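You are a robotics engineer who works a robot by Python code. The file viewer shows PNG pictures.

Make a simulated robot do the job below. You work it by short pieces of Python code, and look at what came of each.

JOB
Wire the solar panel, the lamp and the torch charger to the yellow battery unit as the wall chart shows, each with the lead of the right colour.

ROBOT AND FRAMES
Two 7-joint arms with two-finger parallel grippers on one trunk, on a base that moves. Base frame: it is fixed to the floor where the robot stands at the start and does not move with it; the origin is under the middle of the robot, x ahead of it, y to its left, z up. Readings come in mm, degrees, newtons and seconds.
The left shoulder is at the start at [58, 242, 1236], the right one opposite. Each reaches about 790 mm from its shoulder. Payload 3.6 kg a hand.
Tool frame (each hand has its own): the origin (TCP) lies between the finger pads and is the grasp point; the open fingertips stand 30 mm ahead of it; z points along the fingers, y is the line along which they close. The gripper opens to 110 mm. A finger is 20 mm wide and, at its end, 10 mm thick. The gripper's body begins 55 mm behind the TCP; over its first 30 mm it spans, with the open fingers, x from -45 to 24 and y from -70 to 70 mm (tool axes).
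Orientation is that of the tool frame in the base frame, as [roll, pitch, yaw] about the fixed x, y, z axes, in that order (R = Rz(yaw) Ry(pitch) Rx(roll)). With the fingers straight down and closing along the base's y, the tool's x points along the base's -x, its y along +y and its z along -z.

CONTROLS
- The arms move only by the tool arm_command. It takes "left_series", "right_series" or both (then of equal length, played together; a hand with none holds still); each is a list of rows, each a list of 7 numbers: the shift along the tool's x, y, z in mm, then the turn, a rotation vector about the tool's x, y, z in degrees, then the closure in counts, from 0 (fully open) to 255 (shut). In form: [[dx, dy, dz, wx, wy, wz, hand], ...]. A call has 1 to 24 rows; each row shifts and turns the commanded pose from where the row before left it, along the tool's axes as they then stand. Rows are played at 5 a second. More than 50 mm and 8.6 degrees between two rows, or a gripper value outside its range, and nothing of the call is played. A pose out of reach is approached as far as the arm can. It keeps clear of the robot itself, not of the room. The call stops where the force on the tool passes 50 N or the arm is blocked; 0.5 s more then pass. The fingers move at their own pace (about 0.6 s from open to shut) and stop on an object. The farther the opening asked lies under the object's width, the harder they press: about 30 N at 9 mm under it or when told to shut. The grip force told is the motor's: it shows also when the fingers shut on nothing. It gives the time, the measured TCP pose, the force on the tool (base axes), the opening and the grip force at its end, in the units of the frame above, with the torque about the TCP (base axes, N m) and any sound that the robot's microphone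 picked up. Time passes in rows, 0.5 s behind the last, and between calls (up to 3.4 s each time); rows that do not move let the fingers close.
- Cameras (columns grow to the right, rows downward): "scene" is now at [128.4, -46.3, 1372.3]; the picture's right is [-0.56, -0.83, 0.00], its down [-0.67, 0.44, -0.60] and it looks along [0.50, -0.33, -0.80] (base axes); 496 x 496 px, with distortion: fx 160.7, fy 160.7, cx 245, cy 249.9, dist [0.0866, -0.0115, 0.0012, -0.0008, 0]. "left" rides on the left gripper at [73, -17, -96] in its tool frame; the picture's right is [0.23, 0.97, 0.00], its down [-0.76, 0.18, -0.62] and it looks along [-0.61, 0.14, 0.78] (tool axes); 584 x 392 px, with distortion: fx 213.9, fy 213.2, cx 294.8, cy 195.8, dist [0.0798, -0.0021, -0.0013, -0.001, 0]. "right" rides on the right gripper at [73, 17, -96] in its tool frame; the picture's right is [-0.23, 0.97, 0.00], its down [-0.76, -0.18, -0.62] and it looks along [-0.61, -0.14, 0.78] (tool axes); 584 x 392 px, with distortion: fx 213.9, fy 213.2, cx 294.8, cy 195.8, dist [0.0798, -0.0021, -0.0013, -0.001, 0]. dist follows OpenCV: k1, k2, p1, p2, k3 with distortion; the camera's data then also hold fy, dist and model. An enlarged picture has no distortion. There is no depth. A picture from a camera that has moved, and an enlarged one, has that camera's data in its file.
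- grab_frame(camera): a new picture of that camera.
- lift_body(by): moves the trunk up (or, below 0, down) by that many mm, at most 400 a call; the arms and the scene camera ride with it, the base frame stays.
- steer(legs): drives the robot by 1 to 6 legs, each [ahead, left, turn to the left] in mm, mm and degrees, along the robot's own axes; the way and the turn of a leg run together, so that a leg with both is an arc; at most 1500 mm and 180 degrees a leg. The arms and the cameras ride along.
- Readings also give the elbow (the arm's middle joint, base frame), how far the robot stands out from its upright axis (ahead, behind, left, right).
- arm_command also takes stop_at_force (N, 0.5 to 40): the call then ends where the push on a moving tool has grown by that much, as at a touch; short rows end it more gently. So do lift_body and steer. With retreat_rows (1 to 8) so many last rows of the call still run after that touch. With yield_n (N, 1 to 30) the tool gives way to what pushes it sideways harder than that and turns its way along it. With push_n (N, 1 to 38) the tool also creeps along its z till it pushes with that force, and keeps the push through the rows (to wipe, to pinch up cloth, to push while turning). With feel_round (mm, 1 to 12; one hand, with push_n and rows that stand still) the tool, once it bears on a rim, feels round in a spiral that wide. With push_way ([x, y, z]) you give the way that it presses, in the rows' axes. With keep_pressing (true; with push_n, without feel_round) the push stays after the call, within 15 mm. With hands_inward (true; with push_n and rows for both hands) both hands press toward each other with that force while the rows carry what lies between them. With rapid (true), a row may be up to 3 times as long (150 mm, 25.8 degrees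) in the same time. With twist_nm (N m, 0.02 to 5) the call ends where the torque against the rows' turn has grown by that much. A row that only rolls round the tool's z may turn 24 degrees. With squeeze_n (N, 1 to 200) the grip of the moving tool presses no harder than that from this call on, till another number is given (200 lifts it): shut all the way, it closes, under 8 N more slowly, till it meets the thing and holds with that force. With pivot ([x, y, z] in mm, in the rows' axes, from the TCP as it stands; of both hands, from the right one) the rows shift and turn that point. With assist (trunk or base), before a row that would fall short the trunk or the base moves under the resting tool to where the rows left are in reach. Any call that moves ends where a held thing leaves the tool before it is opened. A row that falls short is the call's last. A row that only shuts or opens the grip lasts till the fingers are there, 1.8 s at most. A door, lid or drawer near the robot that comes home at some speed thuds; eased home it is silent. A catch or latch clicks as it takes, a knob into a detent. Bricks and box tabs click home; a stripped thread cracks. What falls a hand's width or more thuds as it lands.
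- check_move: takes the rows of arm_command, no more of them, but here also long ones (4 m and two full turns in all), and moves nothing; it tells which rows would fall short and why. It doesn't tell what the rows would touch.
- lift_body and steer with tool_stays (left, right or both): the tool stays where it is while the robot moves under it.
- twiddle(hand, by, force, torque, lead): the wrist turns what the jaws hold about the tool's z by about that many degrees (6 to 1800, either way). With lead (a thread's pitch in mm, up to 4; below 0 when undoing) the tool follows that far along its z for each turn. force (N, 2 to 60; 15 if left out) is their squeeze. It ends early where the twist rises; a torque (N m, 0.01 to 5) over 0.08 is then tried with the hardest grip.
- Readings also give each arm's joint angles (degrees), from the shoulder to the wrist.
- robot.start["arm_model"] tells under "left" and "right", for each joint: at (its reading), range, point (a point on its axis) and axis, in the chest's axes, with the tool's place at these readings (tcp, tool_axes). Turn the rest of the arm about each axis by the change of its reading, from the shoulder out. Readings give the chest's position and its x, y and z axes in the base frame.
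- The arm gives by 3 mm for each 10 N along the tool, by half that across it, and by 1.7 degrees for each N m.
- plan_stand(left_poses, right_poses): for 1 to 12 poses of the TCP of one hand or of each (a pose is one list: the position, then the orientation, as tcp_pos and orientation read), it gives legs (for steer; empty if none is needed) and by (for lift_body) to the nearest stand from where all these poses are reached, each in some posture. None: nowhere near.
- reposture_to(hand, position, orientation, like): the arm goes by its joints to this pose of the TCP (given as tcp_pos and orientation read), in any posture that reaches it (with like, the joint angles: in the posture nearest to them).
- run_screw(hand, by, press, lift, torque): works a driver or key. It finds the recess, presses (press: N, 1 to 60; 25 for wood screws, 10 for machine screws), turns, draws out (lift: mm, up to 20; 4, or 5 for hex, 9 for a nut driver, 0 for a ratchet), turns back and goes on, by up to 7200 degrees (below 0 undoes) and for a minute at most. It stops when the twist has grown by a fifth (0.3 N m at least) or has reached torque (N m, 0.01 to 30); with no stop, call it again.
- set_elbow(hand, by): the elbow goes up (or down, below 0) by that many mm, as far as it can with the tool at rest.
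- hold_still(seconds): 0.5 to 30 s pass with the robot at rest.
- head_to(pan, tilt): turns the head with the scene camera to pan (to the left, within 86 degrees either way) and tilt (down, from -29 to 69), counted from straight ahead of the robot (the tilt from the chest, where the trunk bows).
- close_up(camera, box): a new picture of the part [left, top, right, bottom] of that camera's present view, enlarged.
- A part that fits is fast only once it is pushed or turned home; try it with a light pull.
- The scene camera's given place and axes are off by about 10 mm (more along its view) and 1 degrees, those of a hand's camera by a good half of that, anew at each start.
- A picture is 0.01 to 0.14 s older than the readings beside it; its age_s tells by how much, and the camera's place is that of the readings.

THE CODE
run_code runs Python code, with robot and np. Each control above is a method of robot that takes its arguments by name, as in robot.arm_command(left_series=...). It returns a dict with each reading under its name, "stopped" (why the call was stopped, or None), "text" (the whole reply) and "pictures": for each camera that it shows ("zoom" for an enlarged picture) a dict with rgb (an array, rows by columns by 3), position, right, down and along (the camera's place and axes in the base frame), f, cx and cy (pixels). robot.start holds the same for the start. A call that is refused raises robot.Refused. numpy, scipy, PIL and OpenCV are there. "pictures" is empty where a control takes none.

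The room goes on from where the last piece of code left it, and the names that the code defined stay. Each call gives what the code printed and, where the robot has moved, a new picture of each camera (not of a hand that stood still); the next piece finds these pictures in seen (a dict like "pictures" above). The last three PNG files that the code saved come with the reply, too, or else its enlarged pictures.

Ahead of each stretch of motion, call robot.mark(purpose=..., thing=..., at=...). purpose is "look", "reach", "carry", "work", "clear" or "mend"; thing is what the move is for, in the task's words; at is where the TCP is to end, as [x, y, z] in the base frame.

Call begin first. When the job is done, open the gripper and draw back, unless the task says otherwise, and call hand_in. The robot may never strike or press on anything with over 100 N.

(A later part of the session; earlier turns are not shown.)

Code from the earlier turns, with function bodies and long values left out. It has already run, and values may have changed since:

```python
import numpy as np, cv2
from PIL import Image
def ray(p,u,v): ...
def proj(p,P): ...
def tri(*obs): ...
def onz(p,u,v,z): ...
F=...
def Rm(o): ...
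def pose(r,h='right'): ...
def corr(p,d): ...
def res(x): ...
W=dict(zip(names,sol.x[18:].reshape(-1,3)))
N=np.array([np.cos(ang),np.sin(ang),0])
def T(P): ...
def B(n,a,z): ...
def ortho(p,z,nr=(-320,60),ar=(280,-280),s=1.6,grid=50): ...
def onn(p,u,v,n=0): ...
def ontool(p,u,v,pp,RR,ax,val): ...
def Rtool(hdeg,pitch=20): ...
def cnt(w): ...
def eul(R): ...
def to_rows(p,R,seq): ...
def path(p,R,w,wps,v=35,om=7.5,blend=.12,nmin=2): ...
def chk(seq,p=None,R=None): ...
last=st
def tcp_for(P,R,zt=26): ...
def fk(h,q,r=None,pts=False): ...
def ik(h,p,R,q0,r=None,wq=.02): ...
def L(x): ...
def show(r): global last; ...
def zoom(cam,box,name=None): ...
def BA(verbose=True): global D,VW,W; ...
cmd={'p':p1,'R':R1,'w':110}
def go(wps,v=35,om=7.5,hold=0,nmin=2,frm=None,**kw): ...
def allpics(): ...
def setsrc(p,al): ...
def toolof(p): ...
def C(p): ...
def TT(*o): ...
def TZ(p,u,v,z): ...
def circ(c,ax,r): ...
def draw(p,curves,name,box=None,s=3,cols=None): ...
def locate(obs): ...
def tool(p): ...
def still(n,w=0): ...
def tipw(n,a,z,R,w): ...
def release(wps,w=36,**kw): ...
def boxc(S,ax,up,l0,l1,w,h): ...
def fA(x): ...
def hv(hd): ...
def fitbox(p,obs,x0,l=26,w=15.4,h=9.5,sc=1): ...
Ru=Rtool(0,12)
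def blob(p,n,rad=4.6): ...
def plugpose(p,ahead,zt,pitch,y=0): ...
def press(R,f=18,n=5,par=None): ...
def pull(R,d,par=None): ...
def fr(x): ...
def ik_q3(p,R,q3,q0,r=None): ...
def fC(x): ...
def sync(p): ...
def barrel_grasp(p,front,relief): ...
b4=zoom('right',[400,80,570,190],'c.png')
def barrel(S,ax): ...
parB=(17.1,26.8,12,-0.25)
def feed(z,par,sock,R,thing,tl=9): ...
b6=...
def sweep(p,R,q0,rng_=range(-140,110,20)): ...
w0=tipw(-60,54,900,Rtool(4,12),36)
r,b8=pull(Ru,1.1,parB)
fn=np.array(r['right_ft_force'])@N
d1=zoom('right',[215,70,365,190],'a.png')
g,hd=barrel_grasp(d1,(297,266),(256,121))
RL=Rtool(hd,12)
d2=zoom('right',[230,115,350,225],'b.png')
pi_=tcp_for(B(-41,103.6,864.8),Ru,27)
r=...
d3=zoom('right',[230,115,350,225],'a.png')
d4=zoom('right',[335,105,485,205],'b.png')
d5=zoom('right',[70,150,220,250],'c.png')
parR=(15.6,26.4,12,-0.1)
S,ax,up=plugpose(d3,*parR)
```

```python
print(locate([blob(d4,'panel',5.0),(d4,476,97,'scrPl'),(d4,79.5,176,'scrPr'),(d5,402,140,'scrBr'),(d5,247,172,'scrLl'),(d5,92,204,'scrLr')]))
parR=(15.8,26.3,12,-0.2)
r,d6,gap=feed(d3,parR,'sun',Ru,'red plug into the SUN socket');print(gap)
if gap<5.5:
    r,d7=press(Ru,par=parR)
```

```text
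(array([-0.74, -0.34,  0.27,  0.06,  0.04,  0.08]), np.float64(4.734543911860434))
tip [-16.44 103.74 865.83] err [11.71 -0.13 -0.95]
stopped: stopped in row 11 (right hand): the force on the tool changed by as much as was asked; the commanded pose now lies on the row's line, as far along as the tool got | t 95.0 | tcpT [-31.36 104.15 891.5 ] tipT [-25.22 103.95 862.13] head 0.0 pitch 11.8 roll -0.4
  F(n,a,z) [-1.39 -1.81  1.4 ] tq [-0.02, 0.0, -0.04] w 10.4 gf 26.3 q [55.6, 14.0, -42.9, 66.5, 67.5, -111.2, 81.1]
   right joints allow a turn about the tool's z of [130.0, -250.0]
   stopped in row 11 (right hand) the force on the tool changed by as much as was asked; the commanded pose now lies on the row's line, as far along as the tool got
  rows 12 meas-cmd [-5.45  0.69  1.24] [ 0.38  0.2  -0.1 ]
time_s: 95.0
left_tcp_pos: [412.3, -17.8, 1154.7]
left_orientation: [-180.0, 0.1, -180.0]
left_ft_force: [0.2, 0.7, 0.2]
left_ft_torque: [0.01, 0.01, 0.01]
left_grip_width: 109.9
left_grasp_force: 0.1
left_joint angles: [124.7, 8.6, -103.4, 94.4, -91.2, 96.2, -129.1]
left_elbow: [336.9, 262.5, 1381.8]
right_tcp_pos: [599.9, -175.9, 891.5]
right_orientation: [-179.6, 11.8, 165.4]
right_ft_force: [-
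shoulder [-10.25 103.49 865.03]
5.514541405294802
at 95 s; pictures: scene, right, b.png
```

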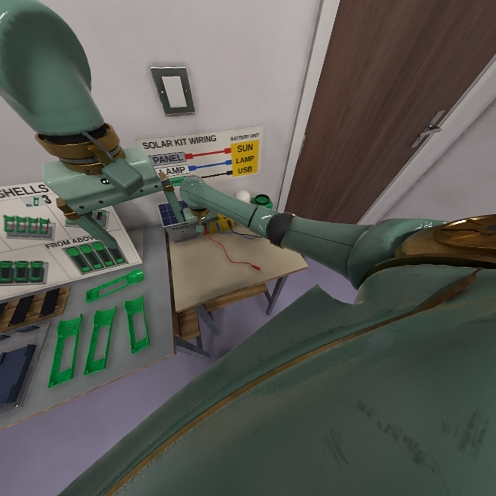

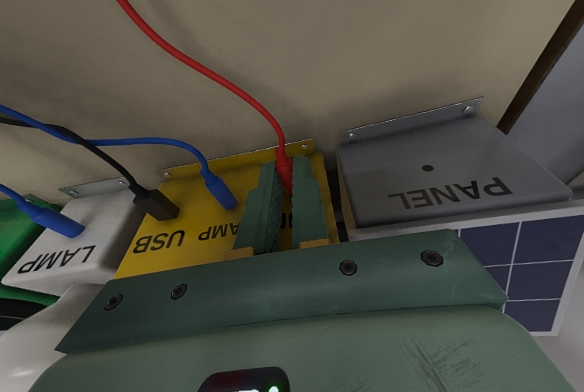

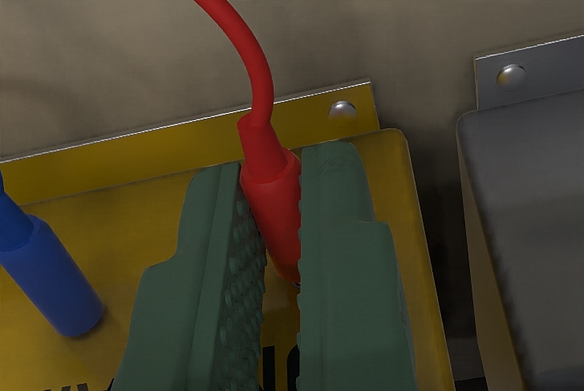

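```python
r,d7=press(Ru,par=parR)
if 'snap' in str(r.get('heard')):
    fn=np.array(r['right_ft_force'])@N
    robot.mark(purpose='work',thing='red plug in the SUN socket, light pull check',at=L(pose(last)[0]))
    r,d8=pull(Ru,(3.7-fn)/2.7,parR)
sc=zoom('scene',[230,245,275,290],'c.png')
Image.fromarray(ortho(C(sc),826.5,nr=(-290,-180),ar=(30,-100),s=6,grid=20)).save('b.png')
```

```text
stopped: None | t 96.3 | tcpT [-27.57 104.32 891.6 ] tipT [-21.59 104.33 862.2 ] head 0.1 pitch 11.5 roll -0.0
  F(n,a,z) [-9.24 -2.22  0.2 ] tq [0.02, 0.21, -0.05] w 10.4 gf 26.3 q [56.5, 13.5, -42.8, 64.3, 67.3, -110.2, 79.6]
   left_mean force [0.07, -0.07, 0.13]
   right_mean force [-8.92, 0.09, 0.1]
   right joints allow a turn about the tool's z of [130.0, -250.0]
   heard snap
shoulder [ -5.07 103.96 864.23]
stopped: None | t 97.0 | tcpT [-27.57 104.32 891.3 ] tipT [-21.34 104.28 861.96] head 0.1 pitch 12.0 roll -0.1
  F(n,a,z) [ 1.09 -0.23 -1.4 ] tq [-0.04, 0.03, -0.03] w 10.4 gf 25.9 q [56.0, 13.8, -42.8, 65.6, 67.0, -110.3, 80.1]
   right joints allow a turn about the tool's z of [130.0, -250.0]
shoulder [ -5.68 103.58 864.93]
at 97 s; pictures: scene, right, a.png, c.png, b.png
```

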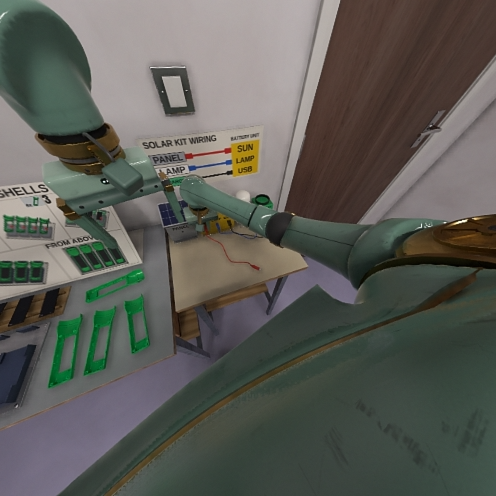

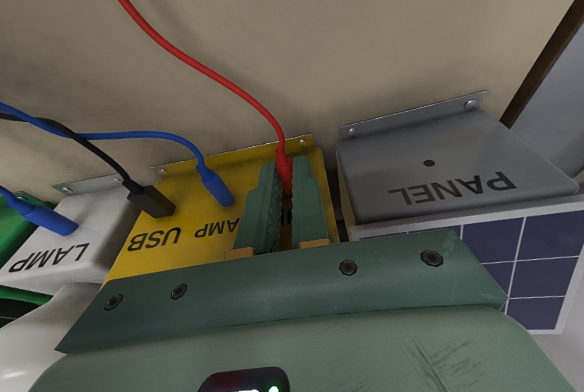

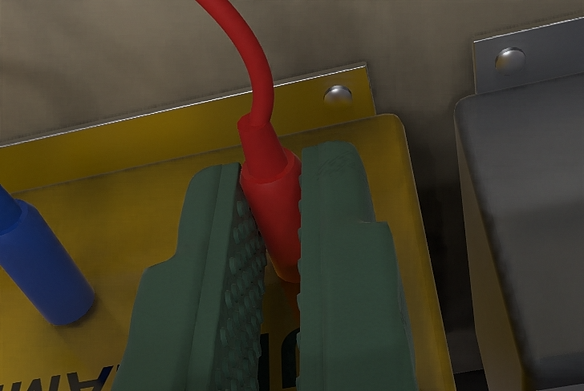

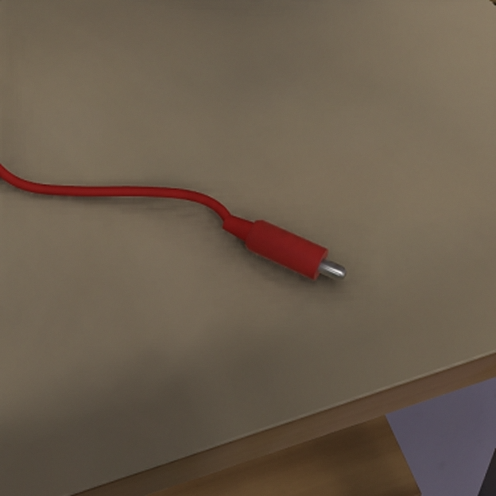

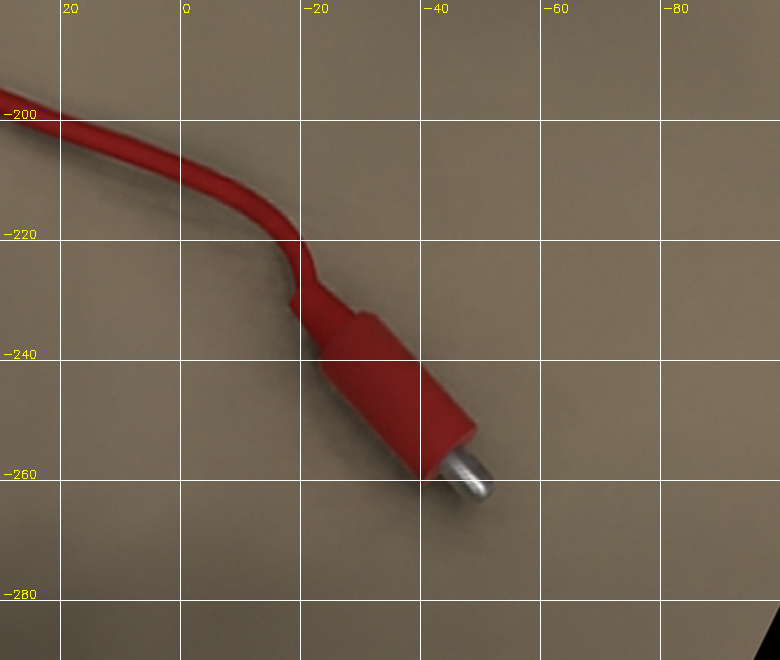

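```python
r,d9=pull(Ru,1.0,parR)
fn=np.array(r['right_ft_force'])@N
assert fn>2
sync(d9);cmd.update(p=cmd['p']-fn/2.6*N,R=Ru,w=0)
RE=Rtool(222,12)
wa=[tipw(-60,104,900,Rtool(6,12),36),tipw(-135,62,908,Rtool(90,12),36)]
wb=[tipw(-200,5,900,Rtool(165,12),36),tipw(-244,-34.4,864,RE,36)]
wc=[tipw(-238,-15,846,Rtool(212,12),0),tipw(-215,55,856,Rtool(178,12),0),tipw(-165,150,860,Rtool(120,12),0),tipw(-120,200,863,Rtool(58,12),0),tipw(-68,198,863,Rtool(10,12),0),(tcp_for(B(-41,196.5,864.8),Ru,26.4),Ru,0)]
t=chk(wa+wb+[tipw(-244,-34.4,823,RE,36)]+wc+[tipw(-14,196.5,862,Ru,0)]);print(t)
assert t.startswith('every')
robot.mark(purpose='clear',thing='red plug in the SUN socket',at=L(wa[-1][0]))
r=release(wa,w=32,v=25,om=8.2)
assert not r['stopped']
robot.mark(purpose='reach',thing='red lead, free plug',at=L(tipw(-244,-34.4,823,RE,36)[0]))
r=go(wb,v=35,om=8.2)
e2=zoom('right',[215,70,365,190],'a.png')
sc=zoom('scene',[170,170,300,300],'b.png')
print(r['right_elbow'],T(toolof(e2)[0]+30*toolof(e2)[1][:,2]))
```

```text
stopped: None | t 97.9 | tcpT [-27.77 104.27 891.2 ] tipT [-21.27 104.33 861.91] head 0.1 pitch 12.5 roll 0.1
  F(n,a,z) [ 6.92  1.2  -2.2 ] tq [0.0, -0.11, 0.04] w 10.4 gf 25.7 q [55.7, 14.1, -42.8, 66.3, 66.7, -110.2, 80.4]
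   right joints allow a turn about the tool's z of [130.0, -250.0]
shoulder [ -4.73 103.95 864.4 ]
every row is in reach
stopped: None | t 102.3 | tcpT [-135.63   54.36  937.5 ] tipT [-135.49   60.7   908.18] head 90.0 pitch 12.2 roll -0.3
  F(n,a,z) [-0.42  0.41  0.1 ] tq [0.0, 0.01, -0.04] w 34.8 gf 0.1 q [45.3, 32.6, -37.7, 99.6, 100.7, -125.0, 10.0]
   right joints allow a turn about the tool's z of [160.0, -190.0]
  rows 15 meas-cmd [-0.63 -1.4   0.16] [ 0.28 -0.2  -0.1 ]
stopped: None | t 106.3 | tcpT [-239.59  -29.77  893.6 ] tipT [-244.04  -33.85  864.21] head -138.0 pitch 11.6 roll 0.1
  F(n,a,z) [ 0.08 -0.29  0.2 ] tq [0.02, -0.01, -0.01] w 34.8 gf 0.1 q [39.9, 45.5, -49.9, 114.5, 114.7, -141.1, -98.8]
   right joints allow a turn about the tool's z of [280.0, -80.0]
  rows 18 meas-cmd [-0.22  0.45  0.26] [-0.1  0.4  0. ]
[206.1, -443.1, 1052.6] [-244.12  -34.04  863.62]
at 106 s; pictures: scene, right, a.png, b.png
```

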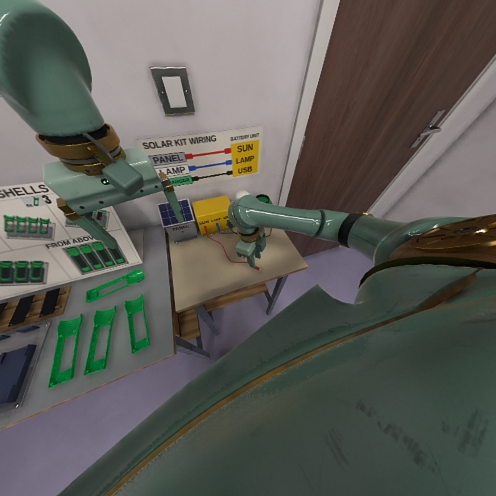

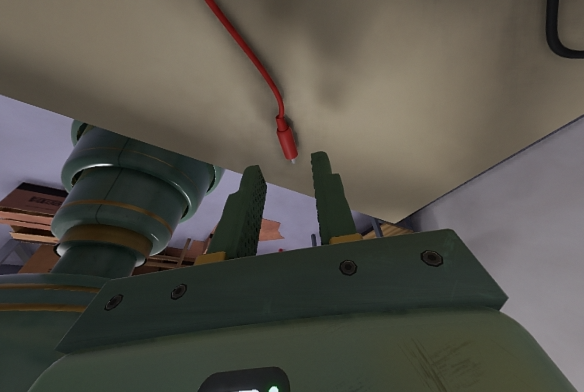

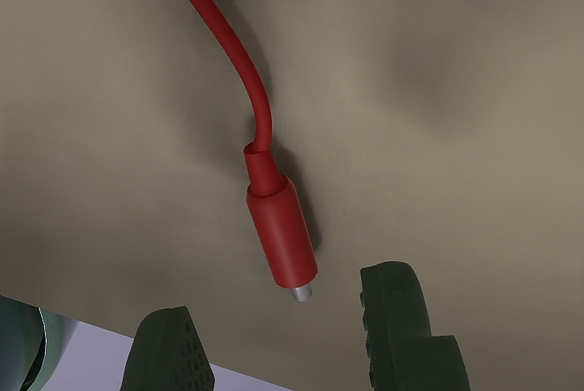

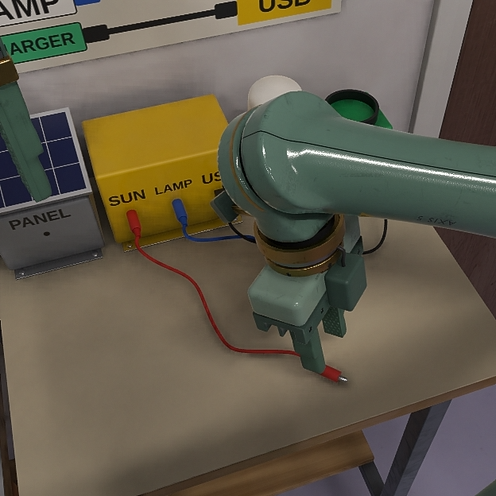

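```python
g,hd=barrel_grasp(e2,(295,288),(257,149));print(g)
sync(e2)
assert np.linalg.norm(g-[-244.1,-34.4])<4
RE=Rtool(hd,12)
r=go([tipw(*g,842,RE,31),tipw(*g,823.2,RE,30)],v=15)
assert not r['stopped'] and abs(r['right_ft_force'][2])<4
r=go([tipw(*g,823.2,RE,0)],nmin=3,hold=1)
e3=zoom('right',[230,115,350,225],'b.png');print(T(toolof(e3)[0]+30*toolof(e3)[1][:,2]))
assert 9<r['right_grip_width']<12.5
robot.mark(purpose='carry',thing='red lead, plug to the solar panel',at=L(wc[-1][0]))
seq=path(cmd['p'],cmd['R'],0,wc,v=24,om=8.2);rows=to_rows(cmd['p'],cmd['R'],seq);print(len(rows))
k=16
r=robot.arm_command(right_series=rows[:k]);show(r);cmd.update(p=seq[k-1][0],R=seq[k-1][1])
assert not r['stopped'] and np.linalg.norm(r['right_ft_force'])<3
r=robot.arm_command(right_series=rows[k:]);show(r);cmd.update(p=seq[-1][0],R=seq[-1][1])
e4=zoom('right',[230,115,350,225],'a.png')
sc=zoom('scene',[155,175,285,305],'c.png')
```

```text
shoulder [-257.21  -44.82  832.  ] relief [-230.06  -20.85  826.  ] len 36.22059451975314 hd -138.55717429360382
[-245.59  -34.56]
stopped: None | t 107.4 | tcpT [-241.85  -30.99  852.7 ] tipT [-246.49  -35.09  823.34] head -138.5 pitch 11.9 roll -0.0
  F(n,a,z) [ 0.23 -0.87  0.  ] tq [0.03, -0.01, -0.02] w 31.9 gf 0.1 q [33.3, 42.1, -46.9, 110.0, 104.5, -137.0, -106.0]
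   right joints allow a turn about the tool's z of [280.0, -70.0]
  rows 4 meas-cmd [-0.93 -0.55  0.16] [-0.01  0.1  -0.06]
stopped: None | t 109.1 | tcpT [-240.17  -31.48  854.2 ] tipT [-244.85  -35.61  824.86] head -138.5 pitch 12.0 roll -0.0
  F(n,a,z) [-0.63 -0.37 -0.6 ] tq [-0.02, 0.02, 0.01] w 10.6 gf 27.6 q [33.3, 42.2, -46.8, 110.0, 104.6, -137.0, -106.2]
   left_mean force [-0.05, 0.1, -0.22]
   right_mean force [-0.1, -0.13, 0.02]
   right joints allow a turn about the tool's z of [280.0, -70.0]
  rows 4 meas-cmd [ 0.75 -1.04  1.66] [-0.01  0.   -0.06]
[-244.61  -34.57  824.11]
29
stopped: None | t 112.7 | tcpT [-149.7   161.19  891.2 ] tipT [-150.62  167.46  861.88] head 99.3 pitch 12.2 roll -0.2
  F(n,a,z) [0.43 0.32 0.1 ] tq [0.02, 0.05, 0.01] w 10.6 gf 28.2 q [52.1, 20.1, -52.9, 86.0, 90.6, -111.6, 0.1]
   right joints allow a turn about the tool's z of [170.0, -170.0]
stopped: None | t 115.7 | tcpT [-47.2  196.87 891.1 ] tipT [-40.96 196.87 861.76] head 0.0 pitch 12.0 roll 0.0
  F(n,a,z) [ 0.46  0.22 -0.2 ] tq [-0.03, 0.0, -0.01] w 10.6 gf 27.9 q [61.6, 1.8, -49.0, 53.8, 64.0, -106.1, 84.4]
   right joints allow a turn about the tool's z of [110.0, -260.0]
at 116 s; pictures: scene, right, b.png, a.png, c.png
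```

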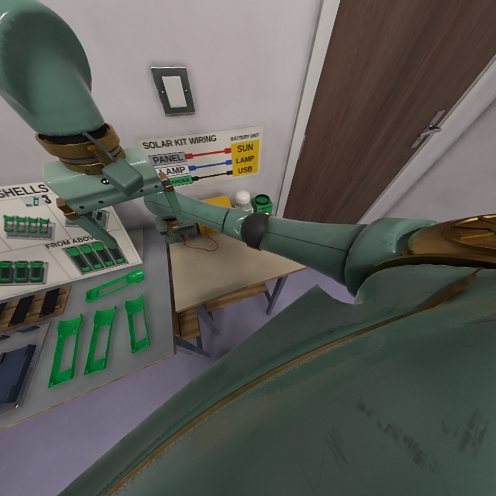

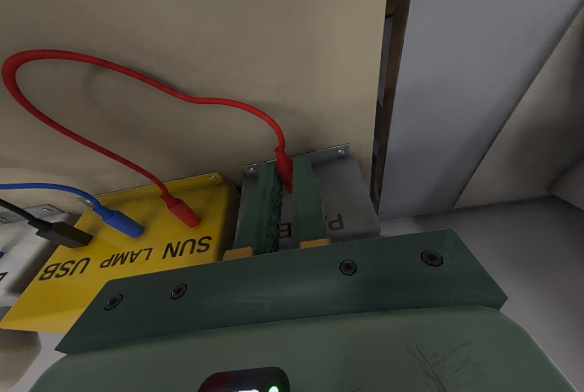

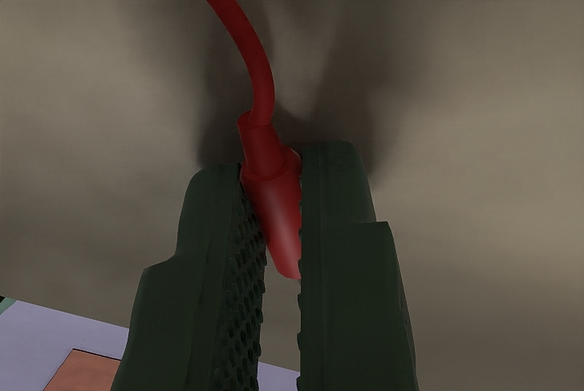

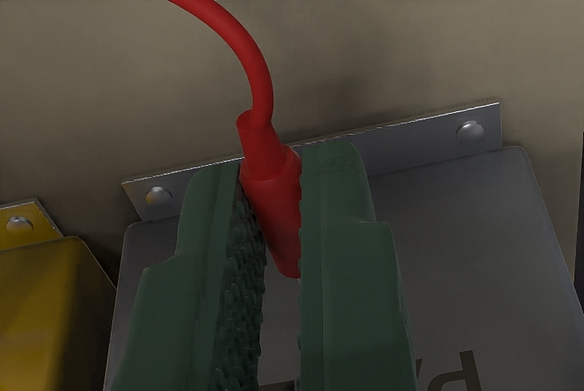

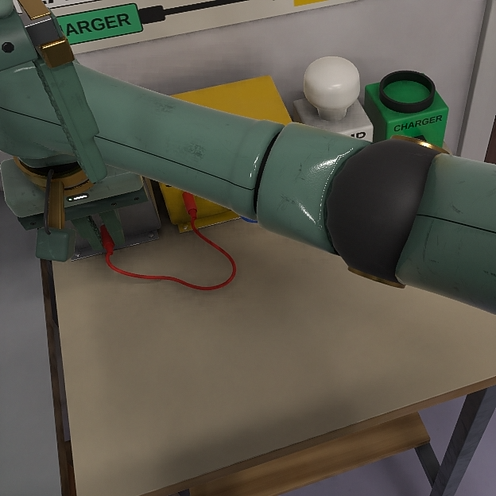

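```python
F['panel'].append(blob(d4,'panel',5.0)[:3]);F['scrPl']+=[(d4,476,97),(b4,485,110),(e4,470,132)];F['scrPr']+=[(d4,79.5,176),(b4,82.5,192),(e4,158.5,198)]
F['scrBl'].append((e4,19,226));F['scrBr'].append((d5,402,140));F['scrLl'].append((d5,247,172));F['scrLr'].append((d5,92,204))
BA()
print(locate([(d8,338,96,'scrBl'),(d8,510,60,'scrPr')]),'red seated',T(plugpose(d8,*parR)[0]),T(W['sun']))
parR2=(15.8,27.3,12,-0.2)
S,ax,up=plugpose(e4,*parR2);print('tip',T(S+9*ax),T(W['panel']))
draw(e4,barrel(S,ax),'a.png',(200,90,380,320),s=4)
S,ax,up=plugpose(d3,*parR);draw(d3,barrel(S,ax),'b.png',(200,90,380,320),s=4)
lg=zoom('left',[180,130,290,230],'c.png')
```

```text
cost 50.54339852203074
scene [ 0.79  8.13  0.57 -0.48  0.6   0.6 ] [2.78 2.21 1.24 0.22 0.25 0.13]
right [ 4.55 -3.15 -5.19 -0.32 -0.07  0.35] [0.39 0.63 0.56 0.09 0.09 0.08]
left [ 0.65  1.15 12.3   0.28 -0.23 -0.67] [1.02 0.99 1.36 0.18 0.19 0.13]
('left', 0.0) [-0.02 -0.07 -0.01  0.01 -0.01 -0.01]
('right', 0.0) [ 0.11  0.37 -0.09 -0.12  0.03  0.06]
('right', 2.4) [ 0.15 -0.29  0.2   0.06  0.    0.02]
('right', 5.2) [ 0.13  0.23 -0.11 -0.01  0.01  0.  ]
('right', 15.9) [-0.53 -0.05 -0.17  0.01 -0.07 -0.02]
('right', 19.6) [ 0.01  0.5   0.08 -0.04  0.01 -0.01]
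('right', 27.2) [-0.2   0.68 -0.25 -0.04  0.01 -0.05]
('right', 35.9) [ 0.34 -0.1   0.03 -0.    0.04 -0.07]
('right', 74.3) [ 0.14 -0.8   0.15  0.07 -0.01  0.  ]
('right', 92.2) [-0.21 -0.21  0.26  0.03 -0.01  0.05]
('right', 115.7) [-0.25 -0.2  -0.23  0.02 -0.03  0.01]
('scene', 0.0) [-0.    0.12  0.04 -0.02  0.    0.01]
panel [ -4.04 196.66 864.61]
sun [ -4.36 103.59 864.7 ]
blamp [ -4.46  51.53 864.73]
usb [ -4.04  -0.33 864.27]
lamp [ -4.03 -81.43 864.22]
chg [  -5.17 -175.14  864.54]
scrLl [-11.72 -57.43 822.32]
scrLr [ -11.58 -105.52  822.34]
scrCl [ -11.73 -149.32  822.33]
scrBl [-11.17 115.66 822.34]
scrBr [-11.5  -12.56 822.39]
scrPl [-10.54 237.82 822.31]
scrPr [-11.03 155.5  822.28]
scrCr [ -11.8  -201.07  822.29]
flCl [ -18.31 -141.6   821.37]
flCr [ -18.62 -208.35  821.3 ]
(array([ 0.44,  0.61,  0.31, -0.03,  0.02, -0.03]), np.float64(0.9909577722979425)) red seated [ -4.92 103.9  865.26] [ -4.36 103.59 864.7 ]
tip [-14.92 196.09 864.95] [ -4.04 196.66 864.61]
at 116 s; pictures: a.png, b.png, c.png
```

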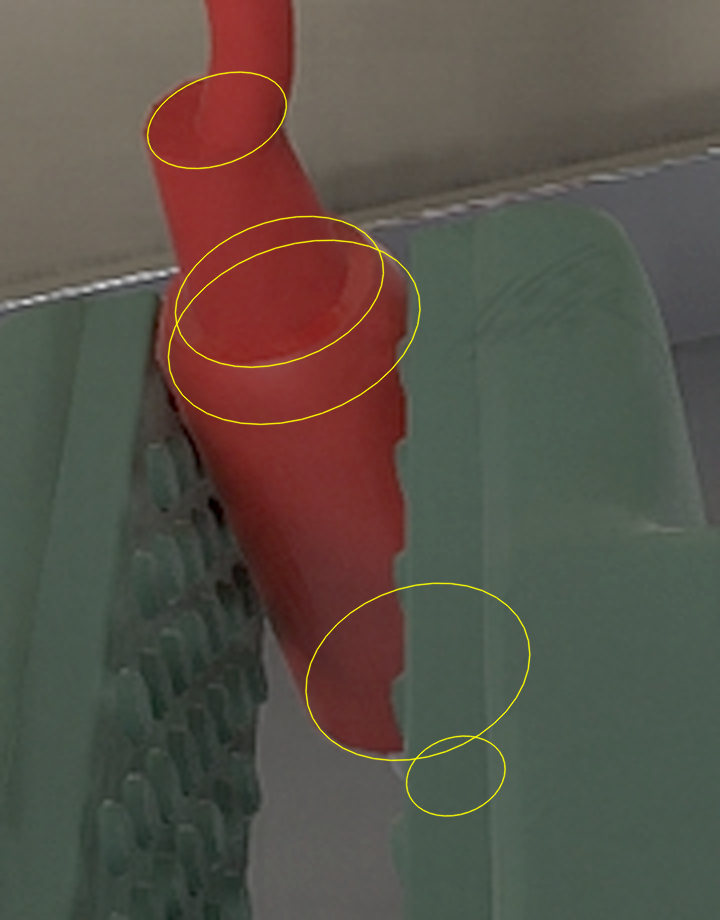

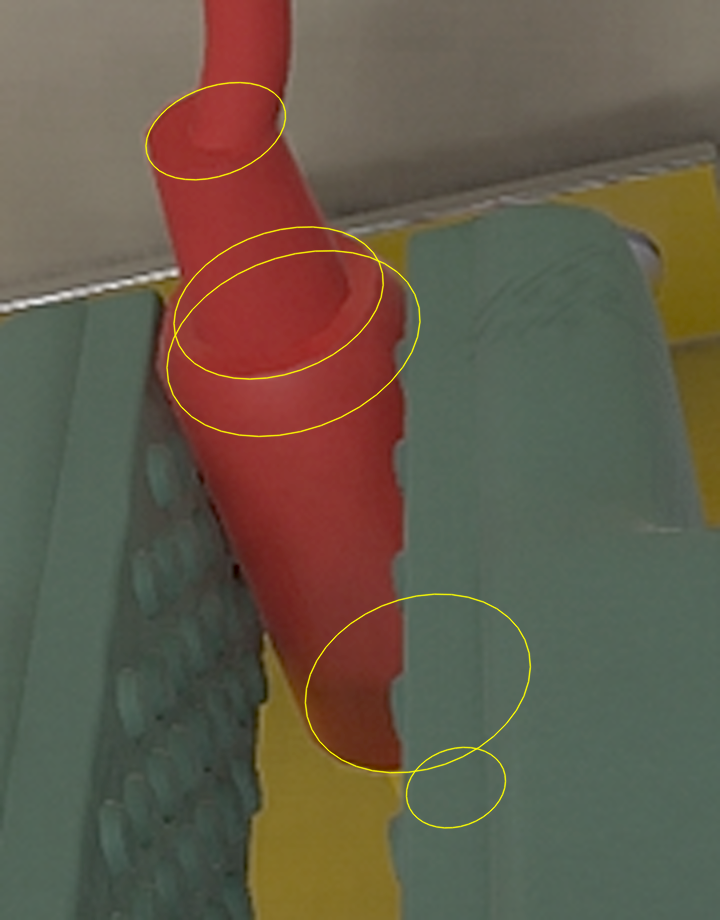

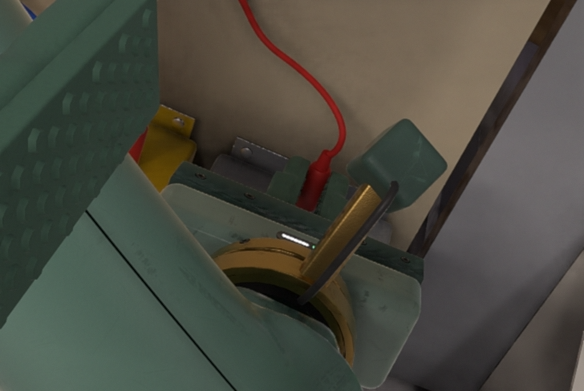

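```python
parR2=(15.9,27.8,12,-0.25)
r,e5,gap=feed(e4,parR2,'panel',Ru,'red plug into the panel socket');print(gap)
if gap<6.3:
    r,e6=press(Ru,par=parR2)
    if 'snap' in str(r.get('heard')):
        fn=np.array(r['right_ft_force'])@N
        robot.mark(purpose='work',thing='red plug in the panel, light pull check',at=L(pose(last)[0]))
        r,e7=pull(Ru,-fn/2.2+1.0,parR2)
```

```text
tip [-14.71 196.04 864.46] err [10.67  0.61  0.15]
stopped: stopped in row 11 (right hand): the force on the tool changed by as much as was asked; the commanded pose now lies on the row's line, as far along as the tool got | t 118.4 | tcpT [-31.87 196.75 892.9 ] tipT [-25.84 196.76 863.51] head 0.1 pitch 11.6 roll 0.0
  F(n,a,z) [-1.21 -0.11  0.7 ] tq [0.02, -0.01, -0.04] w 10.6 gf 28.0 q [64.5, -0.3, -48.8, 46.0, 62.9, -101.9, 79.5]
   right joints allow a turn about the tool's z of [110.0, -250.0]
   stopped in row 11 (right hand) the force on the tool changed by as much as was asked; the commanded pose now lies on the row's line, as far along as the tool got
  rows 11 meas-cmd [-5.05 -0.36  2.13] [-0.02  0.4  -0.1 ]
time_s: 118.4
left_tcp_pos: [411.3, -16.5, 1153.8]
left_orientation: [-180.0, 0.1, -180.0]
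left_ft_force: [0.6, -0.3, 0.4]
left_ft_torque: [0.04, -0.04, 0.0]
left_grip_width: 109.9
left_grasp_force: 0.1
left_joint angles: [124.7, 8.6, -103.4, 94.4, -91.2, 96.1, -129.1]
left_elbow: [335.9, 257.2, 1382.0]
right_tcp_pos: [622.9, -86.2, 892.9]
right_orientation: [180.0, 11.6, 165.4]
right_ft_force: [-
shoulder [ -9.21 196.79 864.7 ]
5.161536143509122
stopped: None | t 119.6 | tcpT [-26.95 197.32 892.  ] tipT [-20.87 197.28 862.62] head 0.1 pitch 11.7 roll -0.1
  F(n,a,z) [-9.24 -2.22  3.  ] tq [0.02, 0.2, -0.05] w 10.6 gf 27.2 q [65.7, -1.2, -48.9, 42.8, 62.4, -100.1, 77.8]
   left_mean force [-0.18, -0.01, 0.01]
   right_mean force [-9.1, -0.46, 1.19]
   right joints allow a turn about the tool's z of [100.0, -250.0]
   heard snap
shoulder [ -4.26 197.33 864.36]
stopped: None | t 120.4 | tcpT [-26.95 197.32 891.8 ] tipT [-20.72 197.28 862.46] head 0.1 pitch 12.0 roll -0.1
  F(n,a,z) [ 4.41  0.12 -2.6 ] tq [-0.03, -0.02, -0.01] w 10.6 gf 27.5 q [65.0, -0.6, -48.9, 44.9, 62.2, -101.0, 78.9]
   right joints allow a turn about the tool's z of [100.0, -250.0]
shoulder [ -5.75 197.31 864.78]
at 120 s; pictures: scene, right, b.png, a.png
```

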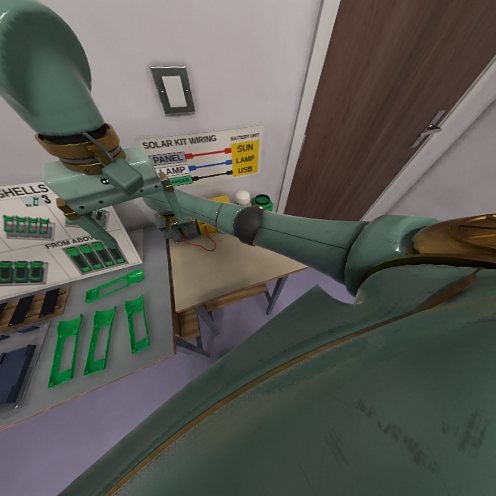

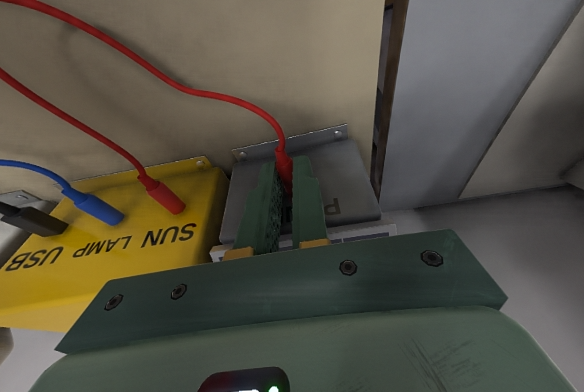

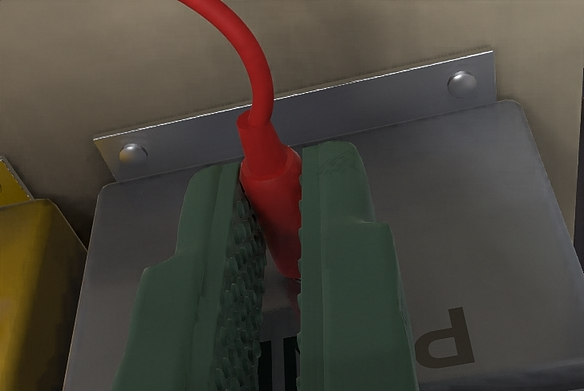

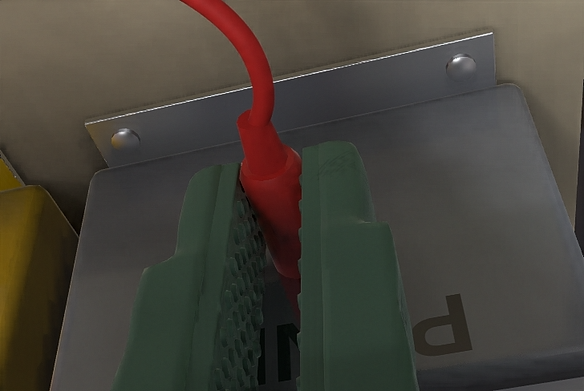

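```python
sync(e7);cmd.update(p=cmd['p']-1.2*N,R=Ru,w=0)
wz=[tipw(-50,192,902,Ru,44),tipw(-85,50,935,Ru,90),tipw(-195,-135,985,Rtool(20,12),110)]
t=chk(path(cmd['p'],cmd['R'],36,wz,v=32));print(t)
assert t.startswith('every')
robot.mark(purpose='clear',thing='red plug in the solar panel',at=L(wz[-1][0]))
r=release(wz,v=32)
za=zoom('scene',[160,195,230,265],'a.png')
zb=zoom('scene',[205,185,280,260],'b.png')
zc=zoom('right',[210,40,540,230],'c.png')
```

```text
every row is in reach
stopped: None | t 125.1 | tcpT [-200.13 -136.04 1014.2 ] tipT [-193.98 -133.81  984.92] head 19.9 pitch 12.6 roll -0.0
  F(n,a,z) [0.41 0.   0.  ] tq [-0.01, 0.01, -0.01] w 108.7 gf 0.0 q [14.7, 63.1, -2.0, 130.2, 111.5, -127.3, 77.4]
   right joints allow a turn about the tool's z of [100.0, -270.0]
  rows 16 meas-cmd [ 0.73  1.1  -0.14] [ 0.02 -0.6   0.1 ]
at 125 s; pictures: scene, right, a.png, b.png, c.png
```

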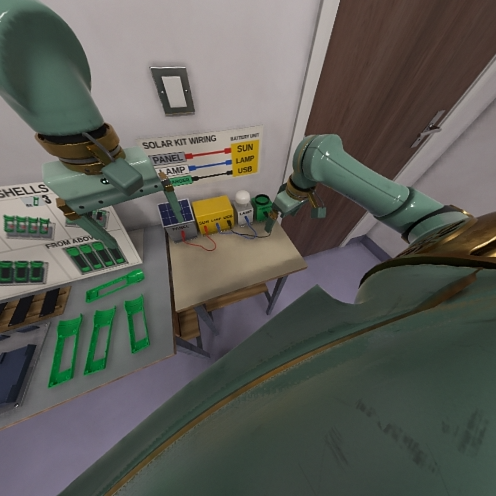

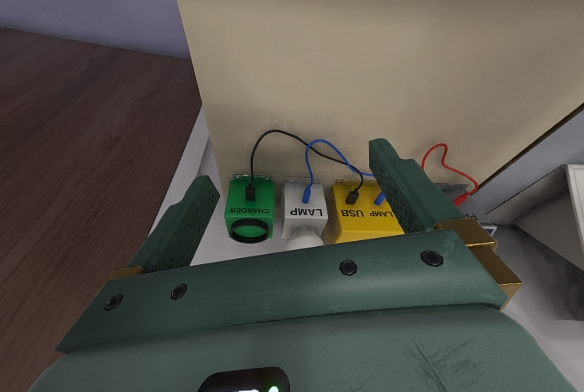

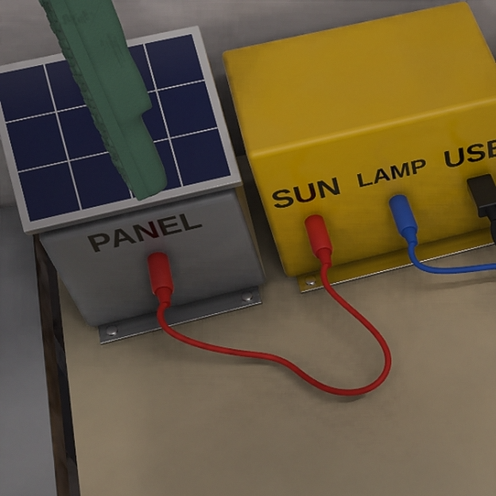

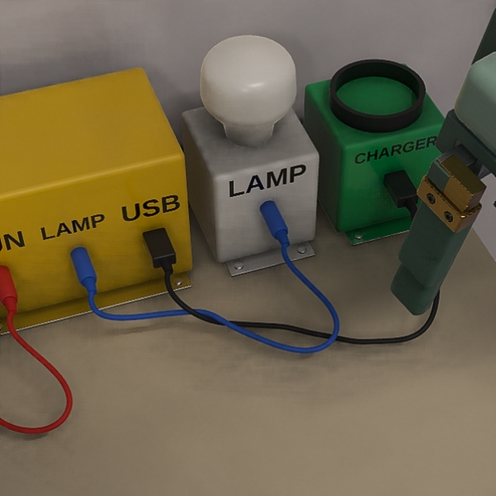

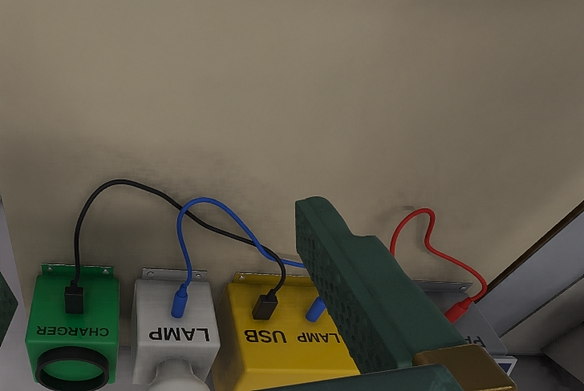

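```python
_=zoom('right',[232,165,322,225],'a.png')
_=zoom('right',[325,170,405,225],'b.png')
_=zoom('left',[190,150,270,210],'c.png')
```

```text
at 125 s; pictures: a.png, b.png, c.png
```

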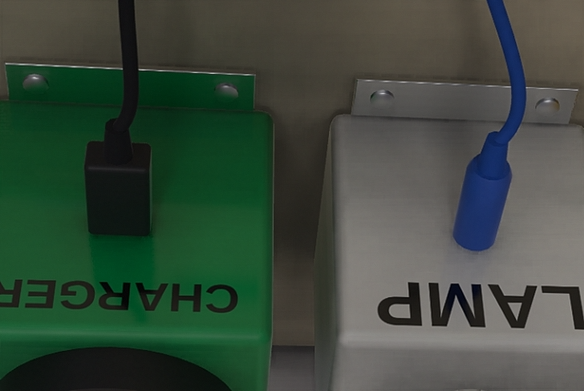

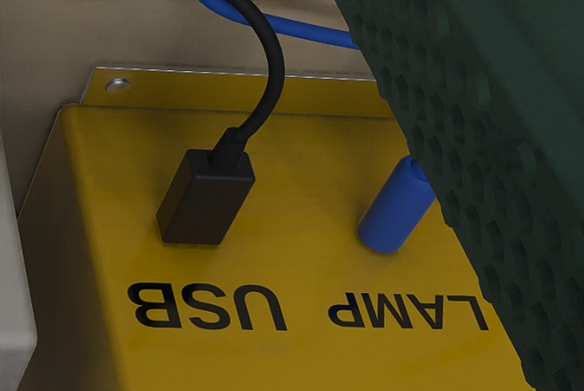

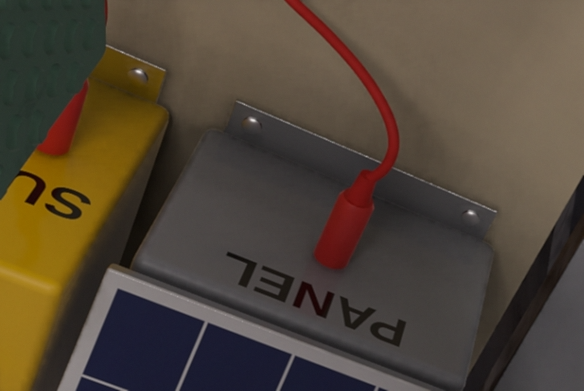

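Request:
hand_in()

```text
Handed in.
```

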